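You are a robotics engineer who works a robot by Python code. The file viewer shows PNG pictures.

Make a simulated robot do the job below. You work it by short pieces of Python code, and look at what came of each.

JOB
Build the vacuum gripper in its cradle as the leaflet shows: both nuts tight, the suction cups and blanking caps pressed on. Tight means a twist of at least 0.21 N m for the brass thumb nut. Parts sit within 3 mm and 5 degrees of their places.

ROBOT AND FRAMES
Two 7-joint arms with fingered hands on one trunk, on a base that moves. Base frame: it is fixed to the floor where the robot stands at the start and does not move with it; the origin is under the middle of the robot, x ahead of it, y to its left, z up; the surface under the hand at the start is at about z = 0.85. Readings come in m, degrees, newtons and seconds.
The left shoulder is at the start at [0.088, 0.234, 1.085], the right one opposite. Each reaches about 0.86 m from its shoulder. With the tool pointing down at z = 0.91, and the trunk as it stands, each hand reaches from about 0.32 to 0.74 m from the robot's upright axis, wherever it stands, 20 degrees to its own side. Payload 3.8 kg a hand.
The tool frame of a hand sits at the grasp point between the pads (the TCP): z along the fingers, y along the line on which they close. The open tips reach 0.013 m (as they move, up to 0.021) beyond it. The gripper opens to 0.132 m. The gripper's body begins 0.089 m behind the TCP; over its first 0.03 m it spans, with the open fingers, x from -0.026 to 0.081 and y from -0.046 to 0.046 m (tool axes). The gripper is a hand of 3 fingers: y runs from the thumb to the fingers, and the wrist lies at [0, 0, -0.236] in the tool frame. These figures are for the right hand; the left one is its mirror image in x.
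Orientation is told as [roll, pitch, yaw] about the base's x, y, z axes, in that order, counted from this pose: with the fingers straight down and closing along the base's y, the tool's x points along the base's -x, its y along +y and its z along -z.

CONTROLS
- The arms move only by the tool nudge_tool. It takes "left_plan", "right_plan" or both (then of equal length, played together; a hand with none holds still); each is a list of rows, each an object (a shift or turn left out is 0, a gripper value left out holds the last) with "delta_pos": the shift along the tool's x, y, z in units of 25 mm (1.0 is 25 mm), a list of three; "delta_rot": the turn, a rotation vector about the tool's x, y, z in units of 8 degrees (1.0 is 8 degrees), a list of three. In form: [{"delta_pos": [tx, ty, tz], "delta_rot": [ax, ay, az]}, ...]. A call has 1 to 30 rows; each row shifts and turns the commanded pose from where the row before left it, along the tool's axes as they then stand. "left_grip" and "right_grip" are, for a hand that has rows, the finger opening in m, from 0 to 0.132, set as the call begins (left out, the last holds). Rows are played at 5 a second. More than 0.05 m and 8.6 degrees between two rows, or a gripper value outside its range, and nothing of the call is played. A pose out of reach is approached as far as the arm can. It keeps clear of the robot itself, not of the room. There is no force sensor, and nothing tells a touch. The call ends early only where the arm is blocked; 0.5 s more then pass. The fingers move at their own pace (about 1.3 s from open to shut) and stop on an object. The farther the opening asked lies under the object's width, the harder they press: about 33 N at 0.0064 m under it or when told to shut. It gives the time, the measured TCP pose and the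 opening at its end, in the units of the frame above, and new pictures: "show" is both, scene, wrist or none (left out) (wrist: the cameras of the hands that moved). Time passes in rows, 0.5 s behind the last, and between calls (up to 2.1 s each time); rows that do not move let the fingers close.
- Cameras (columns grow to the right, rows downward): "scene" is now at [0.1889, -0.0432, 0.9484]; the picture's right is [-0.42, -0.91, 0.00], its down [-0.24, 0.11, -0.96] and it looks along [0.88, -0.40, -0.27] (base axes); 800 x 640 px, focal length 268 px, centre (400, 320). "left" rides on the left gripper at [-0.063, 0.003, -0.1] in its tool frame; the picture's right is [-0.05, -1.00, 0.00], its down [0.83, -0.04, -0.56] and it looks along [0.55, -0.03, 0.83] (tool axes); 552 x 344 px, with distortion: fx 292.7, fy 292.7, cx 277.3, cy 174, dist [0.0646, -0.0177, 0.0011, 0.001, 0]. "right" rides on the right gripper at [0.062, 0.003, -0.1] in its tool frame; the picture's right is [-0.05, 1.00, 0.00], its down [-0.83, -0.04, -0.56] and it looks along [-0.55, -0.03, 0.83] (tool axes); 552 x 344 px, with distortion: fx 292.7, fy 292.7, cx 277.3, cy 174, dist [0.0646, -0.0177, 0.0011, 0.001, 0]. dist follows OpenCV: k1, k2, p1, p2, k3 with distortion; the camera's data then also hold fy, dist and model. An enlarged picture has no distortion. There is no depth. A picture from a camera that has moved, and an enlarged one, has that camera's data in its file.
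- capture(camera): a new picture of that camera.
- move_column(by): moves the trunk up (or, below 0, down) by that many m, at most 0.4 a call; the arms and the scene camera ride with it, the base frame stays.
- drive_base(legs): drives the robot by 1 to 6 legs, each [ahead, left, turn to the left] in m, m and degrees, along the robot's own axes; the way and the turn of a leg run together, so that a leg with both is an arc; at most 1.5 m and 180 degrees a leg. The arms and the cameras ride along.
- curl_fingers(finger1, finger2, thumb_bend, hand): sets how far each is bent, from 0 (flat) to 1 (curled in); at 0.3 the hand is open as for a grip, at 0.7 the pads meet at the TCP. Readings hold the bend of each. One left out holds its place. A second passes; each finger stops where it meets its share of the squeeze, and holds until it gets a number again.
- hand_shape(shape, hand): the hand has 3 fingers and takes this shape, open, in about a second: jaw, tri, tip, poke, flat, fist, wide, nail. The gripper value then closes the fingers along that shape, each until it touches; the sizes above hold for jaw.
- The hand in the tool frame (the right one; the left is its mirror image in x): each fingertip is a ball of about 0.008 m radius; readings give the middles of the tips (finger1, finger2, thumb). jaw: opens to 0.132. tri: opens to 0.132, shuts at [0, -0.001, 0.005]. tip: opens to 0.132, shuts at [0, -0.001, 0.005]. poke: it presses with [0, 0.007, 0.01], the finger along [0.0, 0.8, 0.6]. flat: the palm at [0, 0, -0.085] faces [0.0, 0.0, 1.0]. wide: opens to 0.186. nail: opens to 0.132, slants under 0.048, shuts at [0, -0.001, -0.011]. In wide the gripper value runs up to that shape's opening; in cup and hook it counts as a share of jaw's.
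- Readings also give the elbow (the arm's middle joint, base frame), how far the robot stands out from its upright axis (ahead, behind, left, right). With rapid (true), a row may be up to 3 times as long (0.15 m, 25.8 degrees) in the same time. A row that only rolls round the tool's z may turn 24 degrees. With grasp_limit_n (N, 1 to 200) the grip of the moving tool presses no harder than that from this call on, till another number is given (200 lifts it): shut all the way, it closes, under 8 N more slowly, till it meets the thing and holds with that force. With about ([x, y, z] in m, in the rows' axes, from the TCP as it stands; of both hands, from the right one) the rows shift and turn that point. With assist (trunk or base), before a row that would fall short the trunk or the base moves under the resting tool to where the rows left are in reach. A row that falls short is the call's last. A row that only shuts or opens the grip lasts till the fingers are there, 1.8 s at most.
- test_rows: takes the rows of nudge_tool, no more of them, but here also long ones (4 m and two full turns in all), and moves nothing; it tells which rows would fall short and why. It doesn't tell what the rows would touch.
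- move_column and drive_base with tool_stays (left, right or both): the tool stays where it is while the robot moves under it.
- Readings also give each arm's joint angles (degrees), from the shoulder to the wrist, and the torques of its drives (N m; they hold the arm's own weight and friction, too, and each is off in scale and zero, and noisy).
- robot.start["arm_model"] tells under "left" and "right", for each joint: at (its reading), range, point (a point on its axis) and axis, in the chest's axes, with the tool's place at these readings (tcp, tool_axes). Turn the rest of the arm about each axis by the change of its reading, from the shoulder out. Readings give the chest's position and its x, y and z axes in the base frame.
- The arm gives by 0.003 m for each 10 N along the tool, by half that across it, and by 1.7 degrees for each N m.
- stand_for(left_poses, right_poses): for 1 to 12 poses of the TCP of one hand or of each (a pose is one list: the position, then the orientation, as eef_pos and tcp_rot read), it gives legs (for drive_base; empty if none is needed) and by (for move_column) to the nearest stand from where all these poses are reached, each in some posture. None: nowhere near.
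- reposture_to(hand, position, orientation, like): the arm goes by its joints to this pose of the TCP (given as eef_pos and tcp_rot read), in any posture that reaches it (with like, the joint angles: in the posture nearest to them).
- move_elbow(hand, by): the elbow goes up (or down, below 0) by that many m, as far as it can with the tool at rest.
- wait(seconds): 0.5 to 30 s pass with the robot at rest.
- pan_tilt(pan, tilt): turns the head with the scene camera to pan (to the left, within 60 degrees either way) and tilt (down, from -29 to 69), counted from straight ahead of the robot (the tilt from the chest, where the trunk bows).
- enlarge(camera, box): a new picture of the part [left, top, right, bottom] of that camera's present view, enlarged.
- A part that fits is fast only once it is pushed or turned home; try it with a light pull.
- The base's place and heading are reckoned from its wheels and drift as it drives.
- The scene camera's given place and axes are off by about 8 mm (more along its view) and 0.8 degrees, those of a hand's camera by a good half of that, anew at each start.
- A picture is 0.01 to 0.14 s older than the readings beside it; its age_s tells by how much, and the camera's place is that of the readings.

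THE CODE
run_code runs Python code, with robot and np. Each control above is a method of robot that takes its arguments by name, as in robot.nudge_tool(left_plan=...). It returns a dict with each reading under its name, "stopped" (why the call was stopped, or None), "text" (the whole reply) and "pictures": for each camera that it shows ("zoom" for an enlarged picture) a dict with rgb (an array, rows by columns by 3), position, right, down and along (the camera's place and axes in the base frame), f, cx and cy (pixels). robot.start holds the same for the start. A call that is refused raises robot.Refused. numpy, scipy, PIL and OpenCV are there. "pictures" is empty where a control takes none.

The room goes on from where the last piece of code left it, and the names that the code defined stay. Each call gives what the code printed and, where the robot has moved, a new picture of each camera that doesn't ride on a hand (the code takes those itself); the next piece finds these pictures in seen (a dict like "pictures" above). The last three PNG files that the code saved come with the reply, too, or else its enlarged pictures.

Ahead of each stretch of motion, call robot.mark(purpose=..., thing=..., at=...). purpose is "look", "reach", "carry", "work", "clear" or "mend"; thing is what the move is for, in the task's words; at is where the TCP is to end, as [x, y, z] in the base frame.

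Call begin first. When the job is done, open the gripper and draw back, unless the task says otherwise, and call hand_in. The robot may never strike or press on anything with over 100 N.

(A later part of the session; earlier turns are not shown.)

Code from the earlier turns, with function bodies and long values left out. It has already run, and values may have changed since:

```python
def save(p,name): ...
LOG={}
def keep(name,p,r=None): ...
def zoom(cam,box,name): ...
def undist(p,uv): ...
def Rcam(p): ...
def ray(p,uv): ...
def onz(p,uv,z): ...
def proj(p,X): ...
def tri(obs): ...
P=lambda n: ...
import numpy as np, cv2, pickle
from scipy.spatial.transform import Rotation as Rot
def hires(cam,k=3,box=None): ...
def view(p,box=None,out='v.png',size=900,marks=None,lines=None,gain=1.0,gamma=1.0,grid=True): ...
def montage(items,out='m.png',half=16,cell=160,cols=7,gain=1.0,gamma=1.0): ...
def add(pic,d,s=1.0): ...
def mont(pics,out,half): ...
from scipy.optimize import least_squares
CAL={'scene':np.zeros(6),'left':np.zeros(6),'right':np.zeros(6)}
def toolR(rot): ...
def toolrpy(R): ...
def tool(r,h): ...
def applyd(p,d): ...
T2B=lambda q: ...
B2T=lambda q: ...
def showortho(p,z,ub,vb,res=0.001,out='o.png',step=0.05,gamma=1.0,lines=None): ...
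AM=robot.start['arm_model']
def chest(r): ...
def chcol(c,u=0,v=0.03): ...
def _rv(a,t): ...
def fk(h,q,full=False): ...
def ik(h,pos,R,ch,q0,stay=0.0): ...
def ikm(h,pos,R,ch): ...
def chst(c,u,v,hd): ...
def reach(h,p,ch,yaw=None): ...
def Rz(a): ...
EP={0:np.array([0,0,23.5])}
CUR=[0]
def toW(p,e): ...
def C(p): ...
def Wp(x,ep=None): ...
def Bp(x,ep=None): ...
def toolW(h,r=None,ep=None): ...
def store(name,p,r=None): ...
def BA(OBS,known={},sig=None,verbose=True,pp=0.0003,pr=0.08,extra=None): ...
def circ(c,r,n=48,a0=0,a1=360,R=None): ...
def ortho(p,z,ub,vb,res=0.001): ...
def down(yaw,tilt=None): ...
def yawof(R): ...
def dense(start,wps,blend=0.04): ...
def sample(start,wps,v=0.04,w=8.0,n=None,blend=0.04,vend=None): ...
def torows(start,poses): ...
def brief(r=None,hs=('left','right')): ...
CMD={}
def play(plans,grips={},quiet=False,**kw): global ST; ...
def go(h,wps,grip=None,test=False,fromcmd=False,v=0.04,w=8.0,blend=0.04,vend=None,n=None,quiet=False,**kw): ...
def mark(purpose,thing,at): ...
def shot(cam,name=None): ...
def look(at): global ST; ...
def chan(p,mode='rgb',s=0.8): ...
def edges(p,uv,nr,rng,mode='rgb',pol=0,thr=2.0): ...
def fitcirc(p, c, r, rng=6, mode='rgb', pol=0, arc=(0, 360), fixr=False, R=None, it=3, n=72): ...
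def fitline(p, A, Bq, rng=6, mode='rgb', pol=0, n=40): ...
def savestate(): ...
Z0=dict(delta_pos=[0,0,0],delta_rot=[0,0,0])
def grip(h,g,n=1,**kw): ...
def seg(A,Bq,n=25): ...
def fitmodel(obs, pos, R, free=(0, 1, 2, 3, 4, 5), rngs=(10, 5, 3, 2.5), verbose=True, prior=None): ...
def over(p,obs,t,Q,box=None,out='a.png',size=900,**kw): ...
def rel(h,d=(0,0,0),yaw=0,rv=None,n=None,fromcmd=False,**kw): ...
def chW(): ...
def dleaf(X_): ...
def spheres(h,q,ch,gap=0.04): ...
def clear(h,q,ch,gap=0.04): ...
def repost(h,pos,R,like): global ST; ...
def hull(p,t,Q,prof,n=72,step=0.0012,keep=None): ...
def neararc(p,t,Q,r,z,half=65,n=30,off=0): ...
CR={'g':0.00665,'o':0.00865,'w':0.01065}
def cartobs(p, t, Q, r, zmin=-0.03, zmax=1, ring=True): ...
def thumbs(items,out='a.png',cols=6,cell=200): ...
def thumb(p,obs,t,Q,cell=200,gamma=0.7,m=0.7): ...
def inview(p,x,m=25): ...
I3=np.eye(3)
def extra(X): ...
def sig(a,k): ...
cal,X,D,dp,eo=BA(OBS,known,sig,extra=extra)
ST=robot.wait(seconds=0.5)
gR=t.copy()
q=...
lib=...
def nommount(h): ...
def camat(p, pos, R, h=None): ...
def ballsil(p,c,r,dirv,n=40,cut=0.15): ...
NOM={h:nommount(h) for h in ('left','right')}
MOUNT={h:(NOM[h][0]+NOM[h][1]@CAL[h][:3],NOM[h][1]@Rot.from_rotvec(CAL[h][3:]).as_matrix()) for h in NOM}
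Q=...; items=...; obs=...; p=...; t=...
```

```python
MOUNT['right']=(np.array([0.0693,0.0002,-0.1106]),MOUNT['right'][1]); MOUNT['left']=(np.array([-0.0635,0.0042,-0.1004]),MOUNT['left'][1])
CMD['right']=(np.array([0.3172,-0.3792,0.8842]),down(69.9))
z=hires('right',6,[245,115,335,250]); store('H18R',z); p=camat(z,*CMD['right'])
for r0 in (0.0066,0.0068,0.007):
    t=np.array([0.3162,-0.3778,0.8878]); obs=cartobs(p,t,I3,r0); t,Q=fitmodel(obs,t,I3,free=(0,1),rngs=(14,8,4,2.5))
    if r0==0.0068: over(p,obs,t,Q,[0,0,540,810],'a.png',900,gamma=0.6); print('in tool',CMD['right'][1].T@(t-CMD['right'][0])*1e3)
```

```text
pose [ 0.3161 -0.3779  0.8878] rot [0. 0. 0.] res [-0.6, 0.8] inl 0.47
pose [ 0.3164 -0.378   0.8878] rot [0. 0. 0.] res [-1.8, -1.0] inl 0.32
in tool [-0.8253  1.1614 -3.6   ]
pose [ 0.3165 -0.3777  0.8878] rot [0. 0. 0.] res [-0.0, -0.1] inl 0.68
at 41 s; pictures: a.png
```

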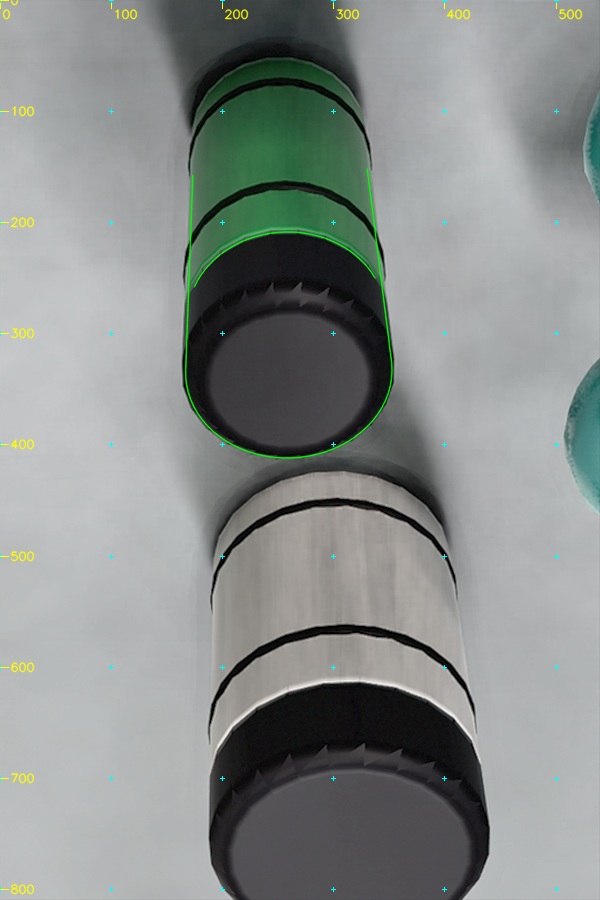

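```python
CR={'g':0.007,'o':0.009,'w':0.011}
lib=r'''
def cartobs(p,t,Q,r,zmin=-0.03,zmax=1,ring=True):
    prof=[(r-0.0015,0),(r-0.0004,-0.0004),(r,-0.0015),(r,-0.0345),(r-0.0015,-0.036)]
    o=[(p,c) for c in hull(p,t,Q,prof,keep=lambda A:(A[:,2]>zmin)&(A[:,2]<zmax))]
    if ring: o.append((p,neararc(p,t,Q,r,-0.008)))
    return o
OFF={'left':[],'right':[]}
def go(h,wps,grip=None,test=False,v=0.04,w=8.0,blend=0.04,vend=None,n=None,quiet=False,hold=0,**kw):
    st=CMD[h]
    poses=sample(st,wps,v,w,n=n,blend=blend,vend=vend); rows=torows(st,poses)
    if test:
        if len(rows)>30:
            k=int(np.ceil(len(rows)/30)); rows=torows(st,poses[k-1:-1:k]+poses[-1:])
        print(len(poses),'rows:',robot.test_rows(**{h+'_plan':rows})['text'].split('\n')[0]); return poses
    r=play({h:rows+[Z0]*hold},{h:grip},quiet=True,**kw); CMD[h]=poses[-1]
    if not quiet: status(h,len(rows))
    return r
def status(h,n=None):
    r=ST; p,R=toolW(h); d=(p-CMD[h][0])*1e3; e=np.degrees(Rot.from_matrix(R@CMD[h][1].T).as_rotvec())
    ex=[l for l in r.get('text','').split('\n') if l and not l.startswith(('left_','right_','t:','trunk travel','robot x','stands out','chest','head pan')) and 'allow a turn' not in l]
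    print(h,'cmd',CMD[h][0],'yaw',round(yawof(CMD[h][1]),1),'read-cmd',d.round(1),e.round(1),'gap',r[h+'_finger_gap'],'rows',n,'t',r['t'],r.get('stopped') or '',ex or '')
    print('   q',r[h+'_joint angles'],'tq',r[h+'_joint torques'],'elbow',Wp(r[h+'_elbow']).round(2),'tips',(np.array(r[h+'_fingertips'])*1e3).round(1).tolist())
    OFF[h].append((d,e))
def rel(h,d=(0,0,0),yaw=0,rv=None,n=None,**kw):
    p,R=CMD[h]; Q=Rz(yaw)@R
    if rv is not None: Q=Rot.from_rotvec(np.radians(rv)).as_matrix()@Q
    return go(h,[(p+np.array(d)*1e-3,Q)],n=n,**kw)
def grip(h,g,n=1,**kw):
    r=play({h:[Z0]*n},{h:g},quiet=True,**kw); status(h); return r
def intool(h,x): return CMD[h][1].T@(np.array(x)-CMD[h][0])
def hand(h,k=3,box=None,name=None):
    z=hires(h,k,box); z['ep']=CUR[0]; z['cmd']=CMD[h]
    if name: store(name,z)
    return camat(z,*CMD[h])
def scene(k=4,box=None,name=None):
    z=hires('scene',k,box); z['ep']=CUR[0]
    if name: store(name,z)
    return C(z)
'''
open('lib16.py','w').write(lib); exec(lib)
CMD['left']=(np.array([0.4205,0.2708,1.0003]),down(89.95))
rel('right',CMD['right'][1]@[-1.3,-0.9,1.5],n=1,grip=0.0,hold=9,grasp_limit_n=6)
p=hand('right',4,[207,120,345,206],'H19R'); view(p,out='a.png',size=1000,gamma=0.7);
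```

```text
right cmd [ 0.3185 -0.3783  0.8827] yaw 69.9 read-cmd [-0.9 -0.2 -0.3] [-0.1 -0.2 -0. ] gap 0.0042 rows 1 t 43.5  
   q [81.4, 76.8, -83.8, 114.6, -92.0, 71.5, 60.4] tq [14.47, 6.61, 8.5, -0.15, -0.02, 0.03, -0.06] elbow [ 0.08 -0.54  1.21] tips [[12.0, 9.1, 5.9], [-11.7, 6.6, 4.9], [0.2, -12.3, 4.1]]
at 44 s; pictures: scene, a.png
```

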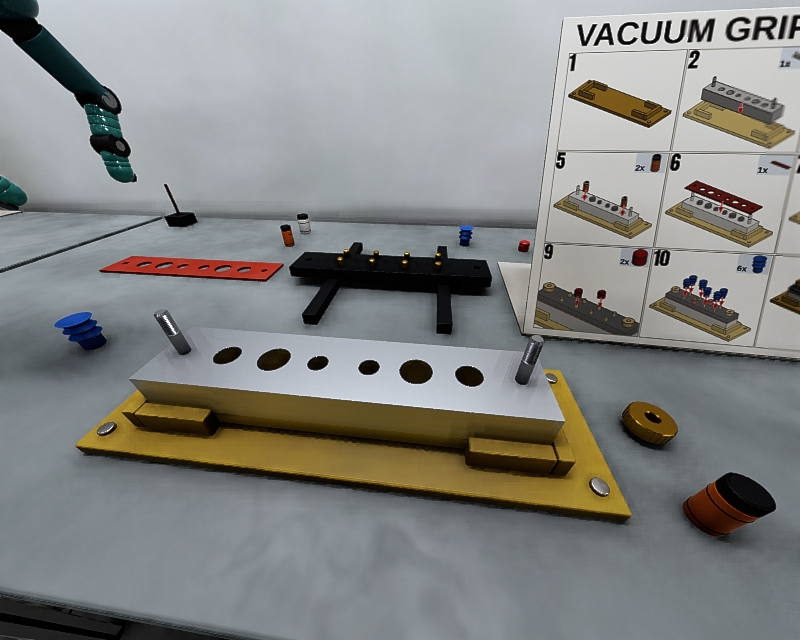

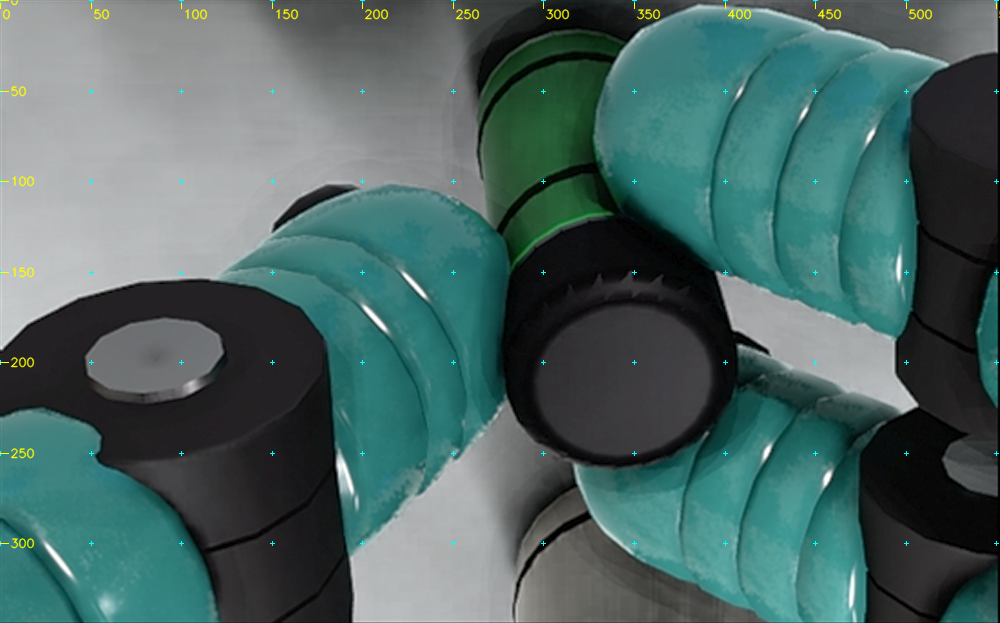

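```python
pt=camat(P('H19R'),np.zeros(3),np.diag([-1.,1,-1]))   # frame: hand at yaw 0, z up
def onplane(p,uv,z): return onz(p,uv,z)
top=onz(pt,(343,209),0.0051); print(top)
r0=0.007
Q0=Rot.from_euler('x',-6,degrees=True).as_matrix()
def gobs(p,t,Q):
    d=Q.T@(p['position']-t); a=np.degrees(np.arctan2(d[1],d[0]))
    return [(p,circ([0,0,0],r0-0.0015,40)),(p,circ([0,0,-0.008],r0,16,a+5,a+55)),(p,circ([0,0,-0.0132],r0+.0001,16,a-5,a+50)),(p,circ([0,0,-0.031],r0+.0001,16,a-15,a+60))]+[(p,c) for c in hull(p,t,Q,[(r0-0.0015,0),(r0-0.0004,-0.0004),(r0,-0.0015),(r0,-0.0345)],keep=lambda A:(A[:,2]>-0.004))]
obs=gobs(pt,top,Q0)
over(pt,obs,top,Q0,[200,0,480,300],'a.png',700,gamma=0.6)
t,Q=fitmodel(obs,top,Q0,free=(0,1,3,4),rngs=(6,4,2.5)); over(pt,obs,t,Q,[200,0,480,300],'b.png',700,gamma=0.6);
```

```text
[-0.0001  0.0031  0.0051]
pose [0.0001 0.0033 0.0051] rot [-4.16  0.46  0.02] res [-1.1, -2.1, -0.1, -0.0, -0.1] inl 0.63
at 44 s; pictures: a.png, b.png
```

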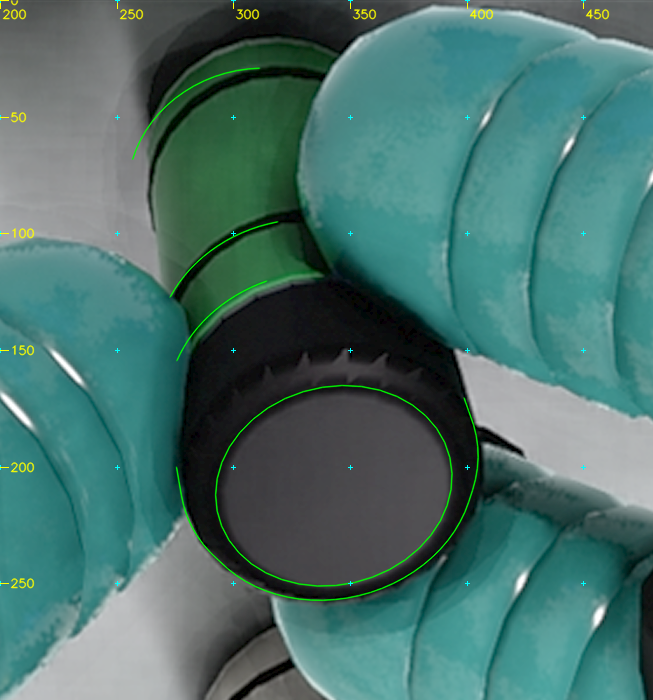

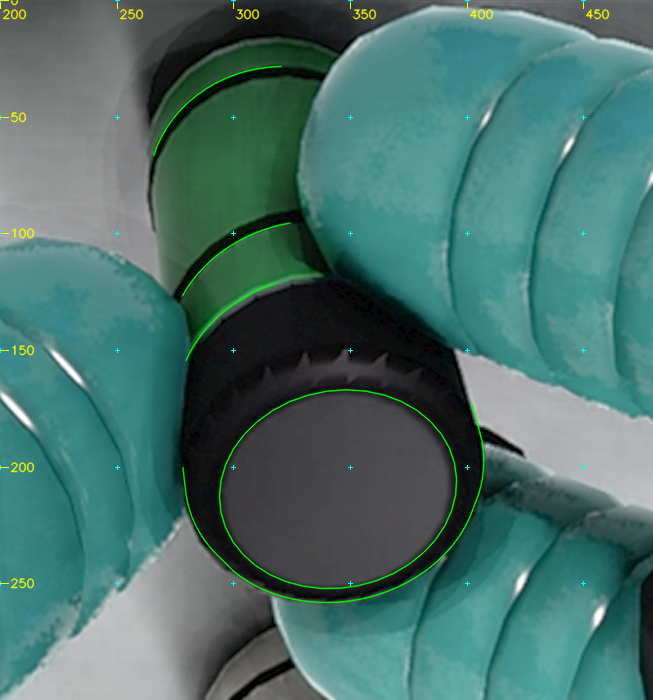

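```python
FL=np.diag([-1.,1,-1])
lib=r'''
HELD={}
def sethold(h,t,Q):
    # t,Q: the part's pose in the frame of a hand at yaw 0 with z up
    HELD[h]=(FL@t,FL@Q)
def partW(h,pose=None):
    pos,R=pose or CMD[h]; return pos+R@HELD[h][0],R@HELD[h][1]
def handfor(h,t,yaw):
    # hand pose that stands the held round part upright with its origin at t
    a=FL@HELD[h][1][:,2]; ax=np.cross(a,[0,0,1]); s=np.linalg.norm(ax)
    T=I3 if s<1e-9 else _rv(ax/s,np.arcsin(s)); R=Rz(yaw)@T@FL
    return np.array(t)-R@HELD[h][0],R
'''
open('lib17.py','w').write(lib); exec(lib)
sethold('right',t,Q)
K=[X['K%d'%i].copy() for i in range(1,7)]
tp,tR=handfor('right',K[2]+[0,0,0.036+0.007],90); print(tp,toolrpy(tR))
p0,R0=CMD['right']
wps=[(p0+[0,0,0.085],R0,0.03),(tp+[0,0,0.045],tR,0.025),(tp,tR)]
go('right',wps,test=True)
mark('carry','green cartridge',tp-[0,0,0.022])
go('right',wps,v=0.035)
ps=scene(5,[250,280,410,408],'S20'); view(ps,out='a.png',size=800,gamma=0.7)
ph=hand('right',4,[207,60,345,232],'H20R'); view(ph,out='b.png',size=800,gamma=0.7)
pl=hand('left',6,[150,230,242,320],'H20L'); view(pl,out='c.png',size=700,gamma=0.7);
```

```text
[0.3411 0.049  0.9384] [ 4.1641 -0.4608 89.9832]
17 rows: every row is in reach
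right cmd [0.3411 0.049  0.9384] yaw 90.0 read-cmd [1.1 0.6 0.8] [-0.1 -0.4 -0.1] gap 0.0045 rows 19 t 47.7  
   q [104.6, 12.3, -80.3, 89.6, -82.4, 82.3, 82.3] tq [17.42, 6.94, 8.52, -0.43, -0.02, -0.04, 0.03] elbow [ 0.29 -0.24  1.21] tips [[12.0, 9.1, 3.9], [-11.8, 8.4, 5.1], [0.2, -12.3, 4.1]]
at 48 s; pictures: scene, a.png, b.png, c.png
```

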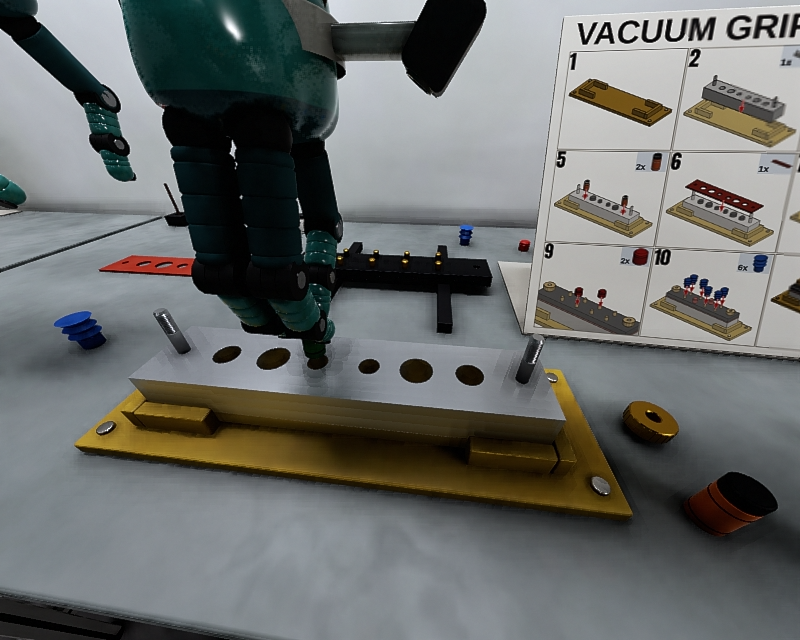

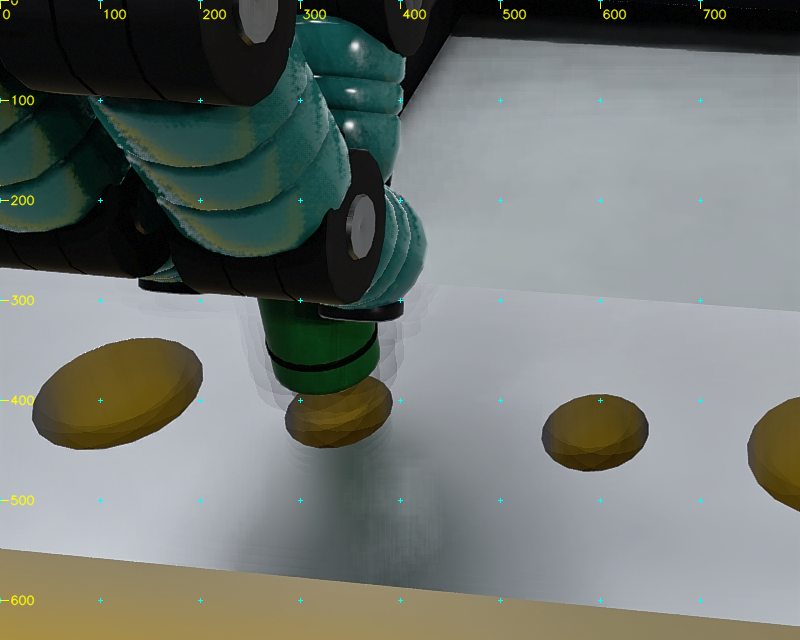

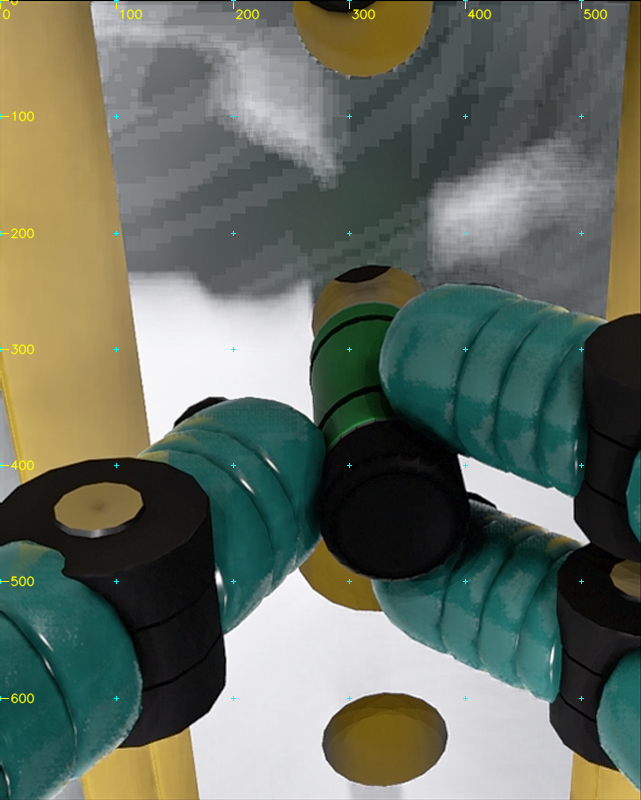

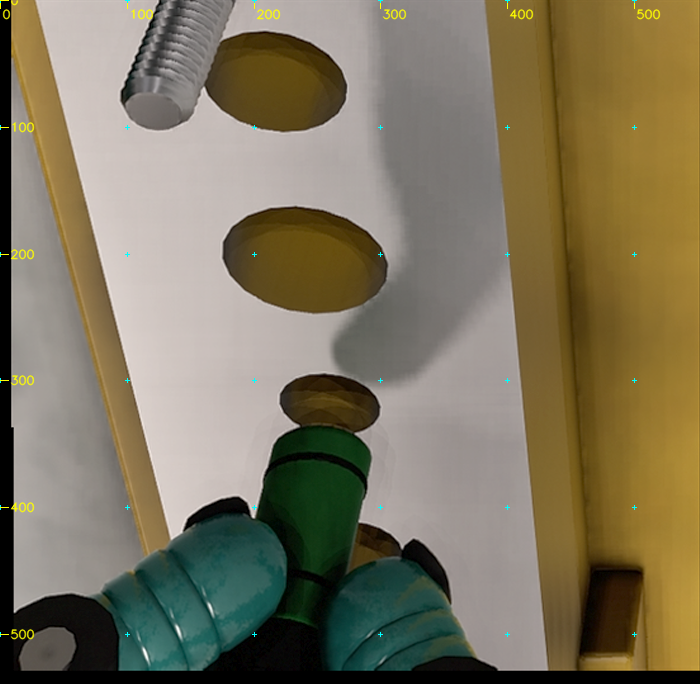

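```python
lib=r'''
def colmask(p,kinds=('teal',),dil=3):
    a=cv2.GaussianBlur(p['rgb'],(0,0),1.0).astype(np.float32); R_,G,B_=a[...,0],a[...,1],a[...,2]; m=np.zeros(R_.shape,bool); mx=a.max(2)
    if 'teal' in kinds: m|=(G>R_*1.25+3)&(B_>R_*1.2+3)&(B_>0.7*G)&(B_<1.45*G)
    if 'green' in kinds: m|=(G>R_*1.3+3)&(G>B_*1.3+2)
    if 'dark' in kinds: m|=mx<22
    if 'blue' in kinds: m|=(B_>R_*1.6+5)&(B_>G*1.3)
    if 'red' in kinds: m|=(R_>G*1.9+5)&(R_>B_*1.9)
    m=cv2.morphologyEx(m.astype(np.uint8),cv2.MORPH_OPEN,np.ones((5,5),np.uint8))
    m|=(p['rgb'].max(2)==0).astype(np.uint8)&cv2.erode((p['rgb'].max(2)==0).astype(np.uint8),np.ones((5,5),np.uint8))
    return cv2.dilate(m,np.ones((2*dil+1,2*dil+1),np.uint8))>0
def masked(p,*kinds,dil=4):
    q=dict(p); q['mask']=colmask(p,kinds,dil); return q
_edges0=edges if 'mask' not in (edges.__doc__ or '') else _edges0
def edges(p,uv,nr,rng,mode='rgb',pol=0,thr=2.0):
    "with mask"
    e,ok=_edges0(p,uv,nr,rng,mode,pol,thr)
    if 'mask' in p:
        H,W=p['mask'].shape
        for q in (uv,e): ok&=~p['mask'][np.clip(q[:,1].round().astype(int),0,H-1),np.clip(q[:,0].round().astype(int),0,W-1)]
    return e,ok
def shift(p,d): q=dict(p); q['position']=p['position']+d; return q
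def register(p,curves,rngs=(14,8,4,2.5),prior=0.002,verbose=True):
    obs=[(p,)+(c if isinstance(c,tuple) else (c,)) for c in curves]
    t,Q=fitmodel(obs,np.zeros(3),I3,free=(0,1,2),rngs=rngs,prior=[prior]*6,verbose=verbose)
    return shift(p,-t)
HRR=[0.00915,0.01115,0.00715,0.00715,0.01115,0.00915]
def bodycurves(holes=range(6),edge=True):
    c=[circ(K[i],HRR[i],48) for i in holes]; m=(K[0]+K[5])/2; d=(K[0]-K[5]); d/=np.linalg.norm(d); n=np.array([d[1],-d[0],0])
    if edge: c+=[seg(m+s*0.028*n-0.13*d,m+s*0.028*n+0.13*d,60) for s in (1,-1)]
    return c
def unmask(p): q=dict(p); q.pop('mask',None); return q
'''
open('lib18.py','w').write(lib); exec(lib)
PS=[register(masked(p,'teal','green','dark'),bodycurves()) for p in (ps,ph,pl)]
PS=[masked(p,'teal') for p in PS]
def cartfit(PS,t,Q,r0,rngs=(12,6,3,2.5),free=(0,1,2,3,4),zmax=-0.012,prior=None):
    for it in range(2):
        obs=[]
        for p in PS:
            prof=[(r0-0.0015,0),(r0-0.0004,-0.0004),(r0,-0.0015),(r0,-0.0348),(r0-0.0012,-0.036)]
            own=p.get('own')
            obs+=[(p,c) for c in hull(p,t,Q,prof,step=0.0007,keep=(lambda A:(A[:,2]<zmax)|(A[:,2]>-0.004)) if own else (lambda A:A[:,2]<zmax))]
            if own: obs.append((p,neararc(p,t,Q,r0,-0.008)))
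        t,Q=fitmodel(obs,t,Q,free=free,rngs=rngs if it==0 else rngs[-2:],verbose=it==1,prior=prior)
    return t,Q,obs
PS[1]['own']=True
t,Q=partW('right'); t,Q,obs=cartfit(PS,t,Q,0.007)
bot=t+Q@[0,0,-0.036]; print('bottom-hole mm',(bot-K[2])*1e3,'lean deg',np.degrees(Q[:2,2]))
thumbs([thumb(p,obs,t,Q,400,0.6) for p in PS],cell=400)
```

```text
pose [-0.      0.     -0.0002] rot [0. 0. 0.] res [None, 0.0, 0.4, 0.3, 0.2, None, 0.0, 0.0] inl 1.0
pose [-0.0014 -0.0003 -0.    ] rot [0. 0. 0.] res [-0.1, -0.2, 0.7, 0.9, None, None, 0.5, -0.1] inl 0.72
pose [ 0.0004 -0.0002 -0.0018] rot [0. 0. 0.] res [-0.0, -0.0, 0.4, None, None, None, 0.6, -0.1] inl 0.88
pose [0.34   0.0496 0.9441] rot [ 0.89  1.25 90.02] res [-0.0, 0.5, 0.3, -0.1, 0.4] inl 0.68
bottom-hole mm [0.943  0.3395 7.3993] lean deg [1.3615 0.2251]
at 48 s; pictures: a.png
```

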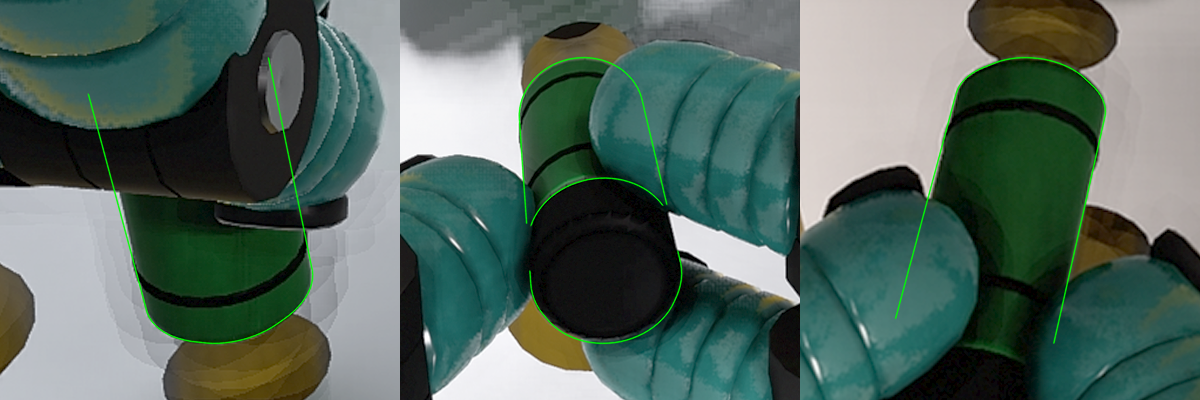

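```python
def rehold(h,t,Q):
    pos,R=CMD[h]; HELD[h]=(R.T@(t-pos),R.T@Q)
def cartlook(h,i,r0,boxes,names=None,holes=range(6)):
    PS=[]
    for cam,(k,box) in boxes.items():
        p=scene(k,box) if cam=='scene' else hand(cam,k,box)
        p=masked(register(masked(p,'teal','green','dark'),bodycurves(holes),verbose=False),'teal'); p['own']=cam==h; PS.append(p)
    t,Q=partW(h); t,Q,obs=cartfit(PS,t,Q,r0)
    bot=t+Q@[0,0,-0.036]; print('bottom-hole mm',((bot-K[i])*1e3).round(2),'lean deg',np.degrees(Q[:2,2]).round(2),'moved in hand',((t-partW(h)[0])*1e3).round(2))
    thumbs([thumb(p,obs,t,Q,400,0.6) for p in PS],cell=400)
    return t,Q,PS
rehold('right',t,Q)
go('right',[handfor('right',K[2]+[0,0,0.036+0.0015],90)],n=3)
BX={'scene':(5,[250,280,410,408]),'right':(4,[207,60,345,232]),'left':(6,[150,230,242,320])}
t,Q,PS=cartlook('right',2,0.007,BX)
```

```text
right cmd [0.3394 0.0486 0.9325] yaw 90.0 read-cmd [ 0.3  0.4 -1.1] [ 0.  -0.1 -0.3] gap 0.0045 rows 3 t 48.7  
   q [104.3, 12.6, -81.0, 91.5, -84.1, 81.1, 84.0] tq [18.39, 6.88, 8.7, -0.55, 0.05, 0.02, 0.0] elbow [ 0.29 -0.24  1.21] tips [[12.0, 9.1, 3.9], [-11.8, 8.4, 5.1], [0.2, -12.3, 4.1]]
pose [0.337  0.0489 0.9373] rot [-0.02 -0.17 90.01] res [0.1, 0.4, 0.4, -0.1, -0.1] inl 0.73
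bottom-hole mm [-1.11 -0.15  0.59] lean deg [-0.12 -0.1 ] moved in hand [-1.18 -0.21 -0.91]
at 49 s; pictures: scene, a.png
```

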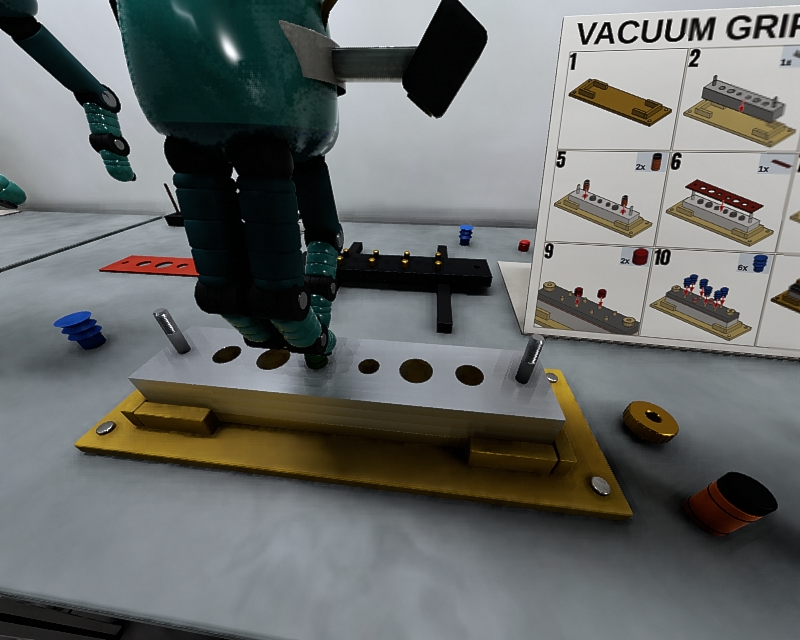

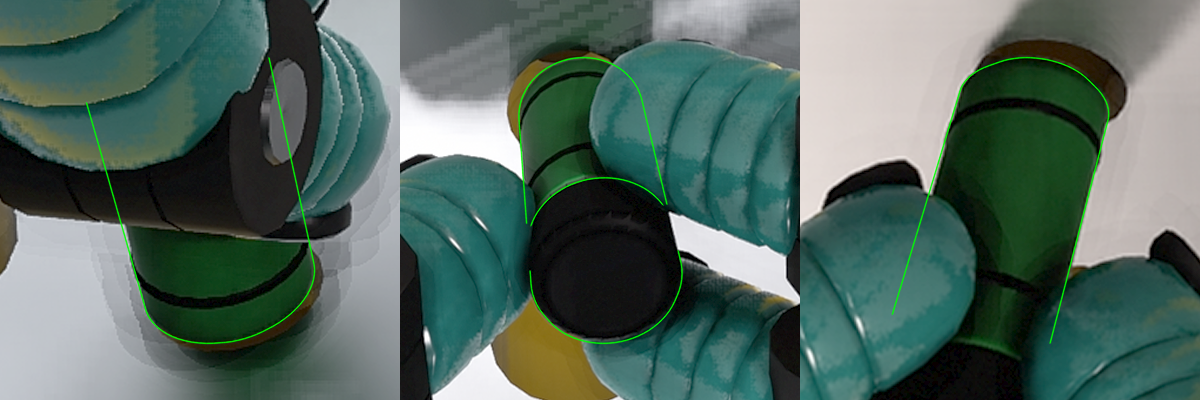

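```python
rehold('right',t,Q)
rel('right',(1.05,0.15,0),n=1)
t,Q,PS=cartlook('right',2,0.007,BX)
```

```text
right cmd [0.3405 0.0487 0.9325] yaw 90.0 read-cmd [-0.   0.6 -1.5] [ 0.  -0.1 -0.3] gap 0.0045 rows 1 t 49.1  
   q [104.3, 12.5, -81.0, 91.2, -84.1, 81.2, 83.8] tq [18.04, 5.51, 8.94, -0.88, 0.06, 0.12, -0.06] elbow [ 0.29 -0.24  1.21] tips [[12.0, 9.1, 3.9], [-11.8, 8.4, 5.1], [0.2, -12.3, 4.1]]
pose [0.3379 0.0504 0.9351] rot [-2.43  1.44 90.  ] res [0.2, -0.1, -0.8, -0.0, -0.2] inl 0.7
bottom-hole mm [ 0.12 -0.29 -1.51] lean deg [-0.63  2.47] moved in hand [-0.14  1.32 -2.14]
at 49 s; pictures: scene, a.png
```

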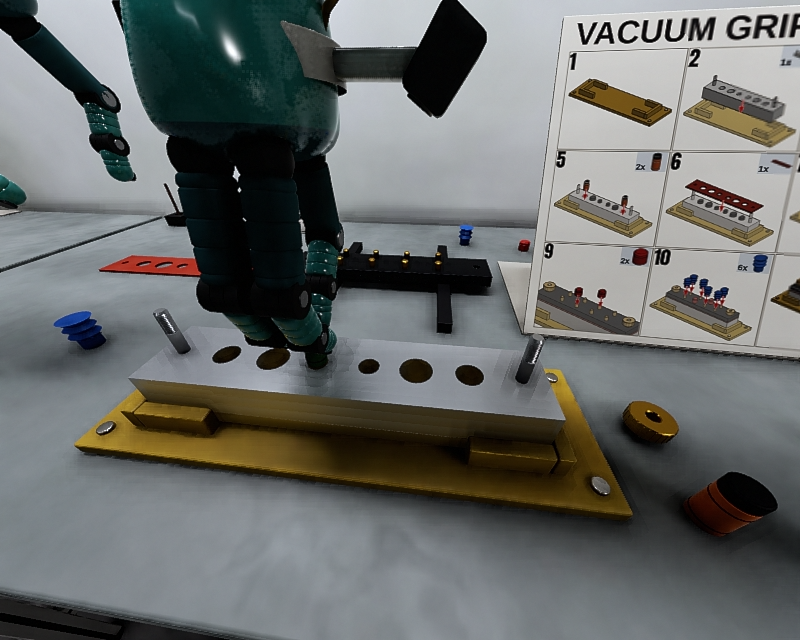

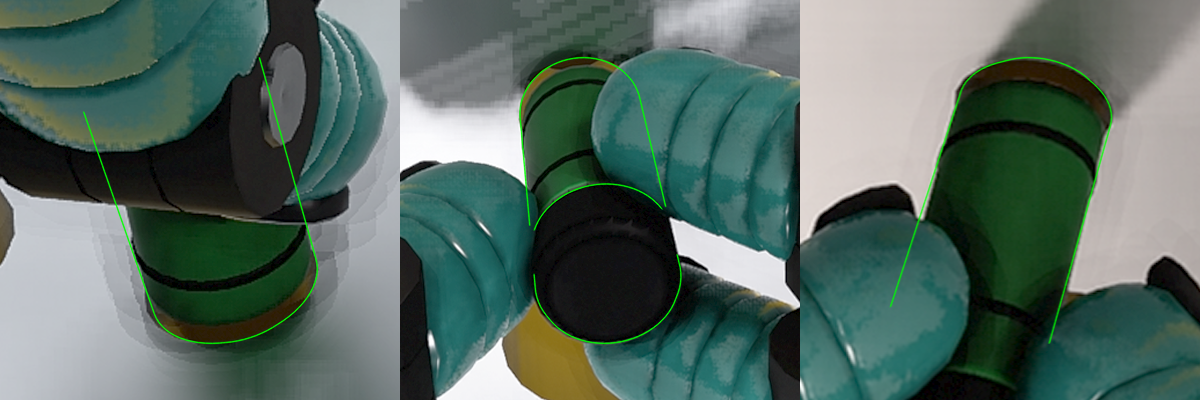

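```python
rel('right',(0,0,-14),n=5)
ph=hand('right',4,[207,60,345,232]); pl=hand('left',6,[150,230,242,320]); ps=scene(5,[250,280,410,408])
t,Q=partW('right'); obs=cartobs(ph,t,Q,0.007,zmin=-0.004)
thumbs([view(ps,[150,200,550,600],None,400,gamma=0.7,grid=False),view(ph,[130,200,530,600],None,400,gamma=0.7,grid=False,lines=[proj(ph,t+o[1]@Q.T) for o in obs]),view(pl,[60,140,460,540],None,400,gamma=0.7,grid=False)],cell=400)
```

```text
right cmd [0.3405 0.0487 0.9185] yaw 90.0 read-cmd [-0.5 -0.6 -0.2] [ 0.  -0.1 -0.3] gap 0.0045 rows 5 t 50.4  
   q [103.2, 12.0, -82.2, 91.0, -85.3, 80.1, 83.8] tq [17.64, 5.29, 8.63, -0.33, 0.03, 0.0, 0.05] elbow [ 0.29 -0.24  1.2 ] tips [[12.0, 9.1, 3.9], [-11.8, 8.4, 5.1], [0.2, -12.3, 4.1]]
at 50 s; pictures: scene, a.png
```

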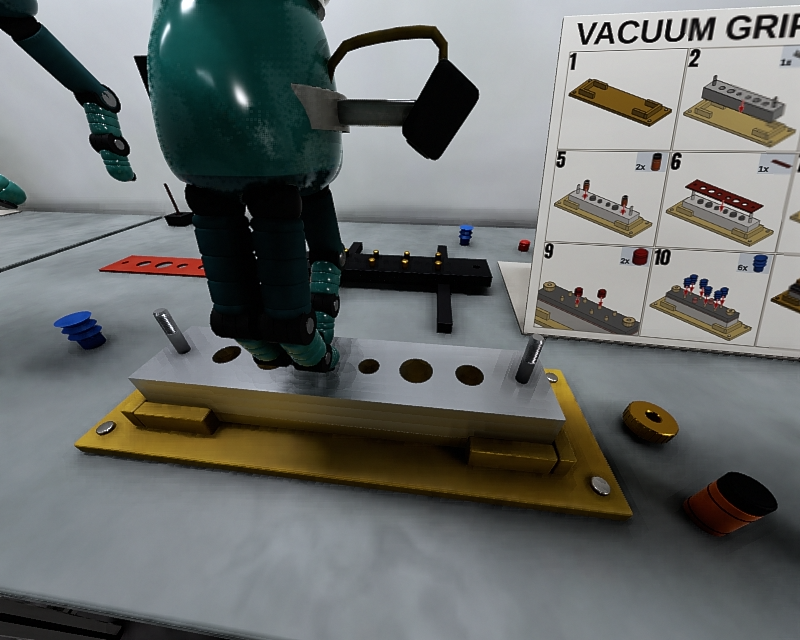

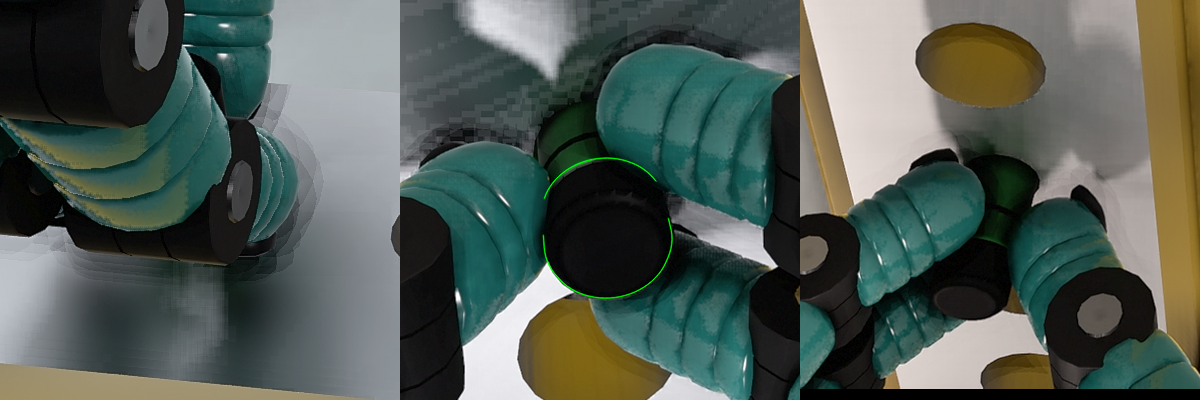

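```python
mark('clear','green cartridge',CMD['right'][0])
grip('right',0.034)
ph=hand('right',4,[207,60,345,232]); pl=hand('left',6,[150,230,242,320])
thumbs([view(ph,[80,150,530,600],None,500,gamma=0.7,grid=False),view(pl,[60,140,460,540],None,500,gamma=0.7,grid=False)],cell=500)
```

```text
right cmd [0.3405 0.0487 0.9185] yaw 90.0 read-cmd [-0.5 -0.6 -0.1] [ 0.  -0.1 -0.3] gap 0.0339 rows None t 51.8  
   q [103.2, 12.0, -82.2, 91.0, -85.3, 80.1, 83.9] tq [17.97, 5.86, 8.72, -0.71, 0.01, 0.04, -0.01] elbow [ 0.29 -0.24  1.2 ] tips [[12.9, 25.0, 5.9], [-12.0, 24.3, 5.6], [0.1, -25.7, 4.4]]
at 52 s; pictures: scene, a.png
```

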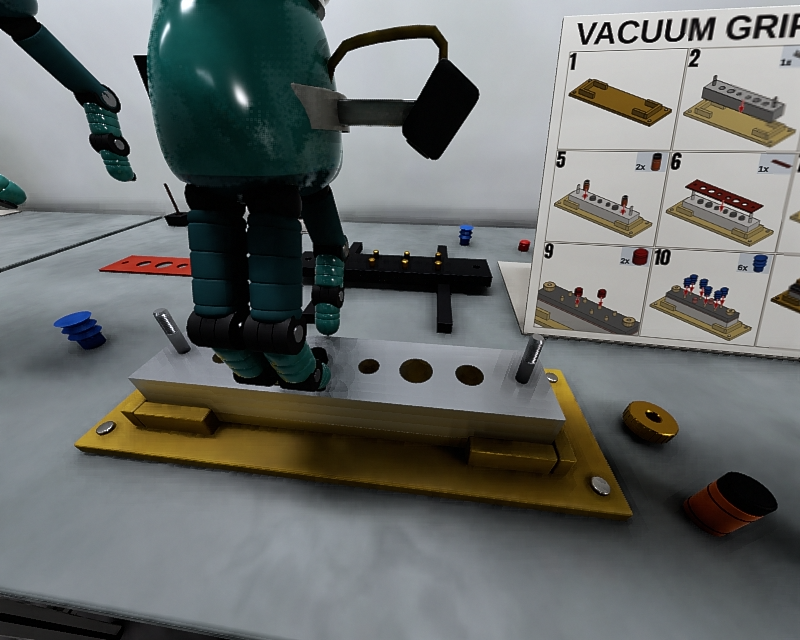

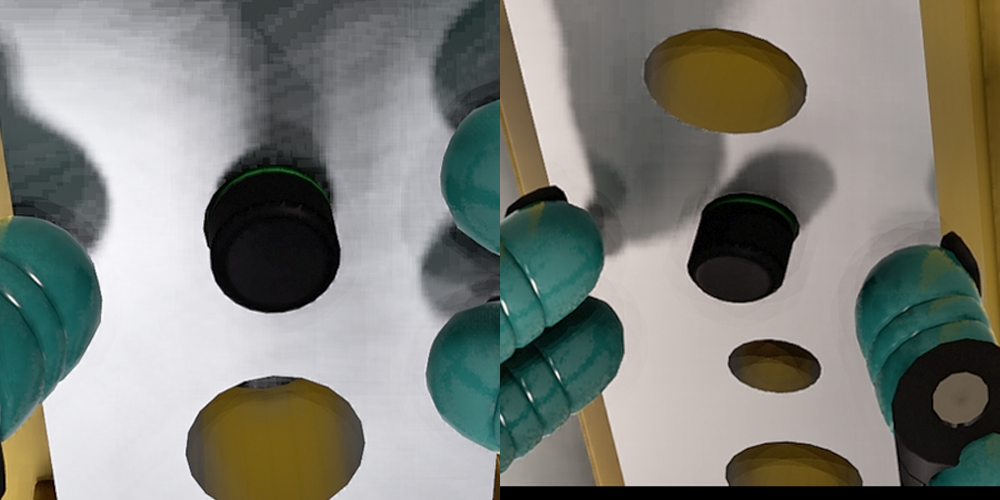

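```python
p=register(masked(ph,'teal','dark'),bodycurves((1,3,4)),verbose=True); q=register(masked(pl,'teal','dark'),bodycurves((0,1,3,4)))
t=K[2]+[0,0,0.008]; obs=[(pp,c) for pp in (unmask(p),unmask(q)) for c in hull(pp,t,I3,[(0.0055,0),(0.0066,-0.0004),(0.007,-0.0015),(0.007,-0.03)],keep=lambda A:A[:,2]>-0.006)]
fitmodel(obs,t,I3,free=(0,1,2))
savestate()
print('knee',tri([(C('H11R'),(773,217)),(C('H13R'),(795,243))]))
print('foot corner',tri([(C('H11R'),(776,151)),(C('H13R'),(788,166))]))
p=C('H11R'); L=[]
for z,col in [(0.83,(255,0,0)),(0.7,(255,255,0))]:
    for u in (0.05,0.1,0.15): L.append((proj(p,seg([u,-0.18,z],[u,0.18,z],5)),col))
view(p,[600,100,1104,688],'a.png',900,lines=L,gamma=0.7)
p=C('H3L'); L=[]
for z,col in [(0.83,(255,0,0)),(0.7,(255,255,0))]:
    for x in (0.05,0.1,0.15): L.append((proj(p,Wp(seg([x,-0.18,z],[x,0.18,z],5),0)),col))
view(p,[500,400,1200,1030],'b.png',900,lines=L,gamma=0.7);
```

```text
pose [ 0.0001 -0.0002  0.0008] rot [0. 0. 0.] res [-0.0, 1.7, None, 1.0, -0.5] inl 0.68
pose [ 0.0001 -0.001  -0.0025] rot [0. 0. 0.] res [0.0, 0.1, -0.3, 0.4, 0.4, -1.5] inl 0.77
pose [0.3381 0.0489 0.9094] rot [0. 0. 0.] res [0.1, 0.2] inl 0.92
knee (array([ 0.0149, -0.154 ,  0.4308]), [array([ 0., -0.]), array([-0.,  0.])])
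foot corner (array([-0.1   , -0.1263,  0.0703]), [array([-1.5,  1.1]), array([ 1.6, -1.2])])
at 52 s; pictures: a.png, b.png
```

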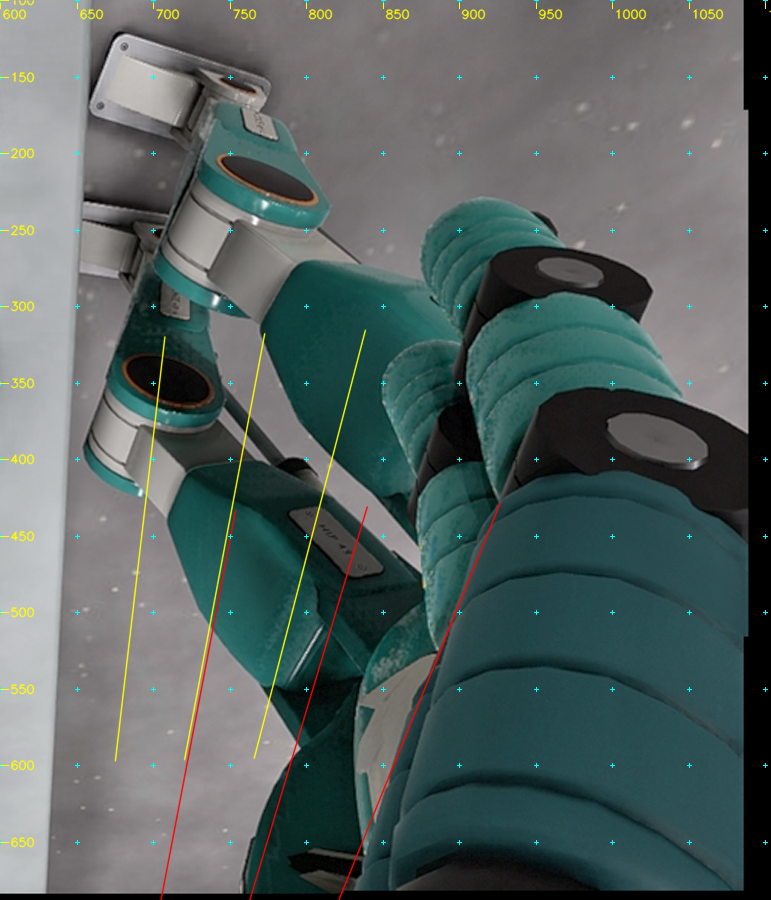

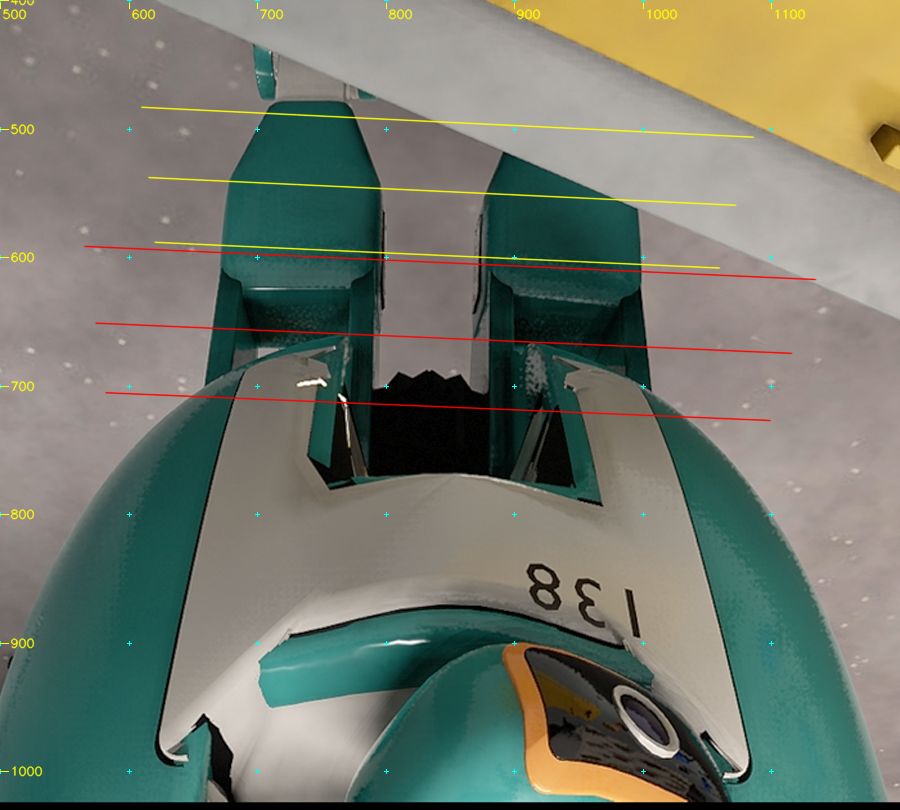

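```python
lib=r'''
def ik3(h,pos,R,ch,q0,q3):
    cp,cR=ch; p=cR.T@(np.array(pos)-cp); Rd=cR.T@R; rg=np.array(AM[h]['range']); I=[0,1,3,4,5,6]
    q0=np.clip(np.array(q0,float),rg[:,0]+.01,rg[:,1]-.01); full=lambda y:np.insert(y,2,q3)
    def f(y):
        x,Rt=fk(h,full(y)); return np.r_[x-p,0.2*Rot.from_matrix(Rt@Rd.T).as_rotvec()]
    def J(y):
        x,Rt,pts,axs=fk(h,full(y),True); return (np.r_[np.cross(axs,x-pts).T,0.2*axs.T]*np.pi/180)[:,I]
    s=least_squares(f,q0[I],J,bounds=(rg[I,0],rg[I,1]),x_scale=30,max_nfev=40); q=full(s.x)
    return q,np.linalg.norm(s.fun),np.min(np.minimum(q-rg[:,0],rg[:,1]-q))
def chstand(u,v,hd):
    cp,cR=chest(ST); x,y,a=ST['robot x, y, heading']; cp=Rz(-a)@(cp-[x,y,0]); cR=Rz(-a)@cR
    return Rz(hd)@cp+[u,v,0],Rz(hd)@cR
'''
open('lib19.py','w').write(lib); exec(lib)
TB={'grB':([0.75,-0.3205,0.883],90),'nutB':([0.7832,-0.264,0.866],90),'capB':([0.7005,-0.189,0.865],90),'cu5':([0.7106,-0.418,0.875],90)}
for st in [(0.04,-0.1,40),(0.05,-0.14,35),(0.06,-0.1,30),(0.04,-0.06,50),(0.08,-0.1,20),(0.05,-0.1,45)]:
    ch=chstand(*st); print(st)
    for k,(pos,y) in TB.items():
        out=[]
        for q3 in (-85,-110,-135):
            q,e,m=ik3('right',pos,down(y),ch,[115,40,q3,50,-60,70,90],q3)
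            out.append('X%d'%(e*1e3) if e>0.001 else 'c%d m%d q4=%d q7=%d'%(clear('right',q,ch)[0]*1e3,m,q[3],q[6]))
        print('   ',k,out)
    print('    cradle',[int(reach('right',[0.338,v,0.92],ch)) for v in (0.116,0.013,-0.035,-0.087)],'left',[int(reach('left',p,ch)) for p in ([0.338,0.1,0.92],[0.338,-0.087,0.92],[0.242,0.325,0.866],[0.383,0.313,0.88])])
```

```text
(0.04, -0.1, 40)
    grB ['c19 m48 q4=72 q7=29', 'c31 m37 q4=72 q7=27', 'c41 m12 q4=71 q7=22']
    nutB ['c6 m45 q4=59 q7=29', 'c26 m37 q4=59 q7=26', 'c37 m12 q4=58 q7=20']
    capB ['c-1 m48 q4=86 q7=54', 'c10 m37 q4=86 q7=52', 'c19 m12 q4=85 q7=47']
    cu5 ['c10 m41 q4=78 q7=19', 'c14 m37 q4=78 q7=18', 'c18 m12 q4=77 q7=16']
    cradle [32, 11, 2, -17] left [38, 26, 34, 42]
(0.05, -0.14, 35)
    grB ['c13 m44 q4=71 q7=36', 'c30 m37 q4=71 q7=33', 'c44 m12 q4=70 q7=27']
    nutB ['c0 m42 q4=55 q7=34', 'c21 m37 q4=55 q7=30', 'c36 m12 q4=55 q7=23']
    capB ['c-5 m44 q4=81 q7=58', 'c10 m37 q4=81 q7=55', 'c20 m12 q4=80 q7=48']
    cu5 ['c5 m48 q4=81 q7=29', 'c13 m37 q4=81 q7=27', 'c22 m12 q4=80 q7=24']
    cradle [44, 22, 12, 3] left [32, 37, 33, 42]
(0.06, -0.1, 30)
    grB ['c8 m43 q4=68 q7=32', 'c27 m37 q4=68 q7=29', 'c41 m12 q4=68 q7=23']
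    nutB ['c-4 m41 q4=53 q7=30', 'c17 m37 q4=53 q7=26', 'c32 m12 q4=52 q7=19']
    capB ['c-7 m44 q4=81 q7=55', 'c7 m37 q4=81 q7=52', 'c18 m12 q4=80 q7=45']
    cu5 ['c0 m49 q4=77 q7=24', 'c9 m37 q4=77 q7=22', 'c20 m12 q4=76 q7=18']
    cradle [40, 17, 8, 0] left [25, 35, 21, 43]
(0.04, -0.06, 50)
    grB ['c38 m36 q4=77 q7=18', 'c38 m36 q4=76 q7=18', 'c38 m12 q4=75 q7=18']
    nutB ['c30 m46 q4=68 q7=23', 'c36 m37 q4=68 q7=21', 'c44 m12 q4=67 q7=17']
    capB ['c12 m40 q4=95 q7=49', 'c15 m37 q4=95 q7=48', 'c17 m12 q4=94 q7=47']
    cu5 ['c28 m29 q4=78 q7=-2', 'c25 m28 q4=77 q7=1', 'c17 m12 q4=76 q7=7']
    cradle [15, -10, -38, -63] left [38, 12, 39, 42]
(0.08, -0.1, 20)
    grB ['c0 m40 q4=62 q7=31', 'c21 m37 q4=62 q7=28', 'c37 m12 q4=62 q7=21']
    nutB ['c-15 m38 q4=43 q7=27', 'c6 m37 q4=43 q7=24', 'c19 m12 q4=43 q7=17']
    capB ['c-15 m41 q4=74 q7=53', 'c2 m37 q4=74 q7=50', 'c15 m12 q4=73 q7=41']
    cu5 ['c-8 m44 q4=73 q7=26', 'c6 m37 q4=73 q7=23', 'c20 m12 q4=72 q7=17']
    cradle [38, 23, 14, 4] left [12, 27, 11, 33]
(0.05, -0.1, 45)
    grB ['c33 m43 q4=79 q7=30', 'c39 m37 q4=79 q7=28', 'c44 m12 q4=78 q7=26']
    nutB ['c22 m49 q4=68 q7=32', 'c37 m37 q4=68 q7=29', 'c48 m12 q4=68 q7=24']
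    capB ['c7 m50 q4=93 q7=56', 'c16 m37 q4=93 q7=55', 'c23 m12 q4=92 q7=52']
    cu5 ['c23 m33 q4=84 q7=16', 'c21 m32 q4=84 q7=17', 'c17 m12 q4=82 q7=18']
    cradle [27, 6, -4, -34] left [40, 23, 37, 42]
at 52 s; pictures: none, as the robot has not moved
```

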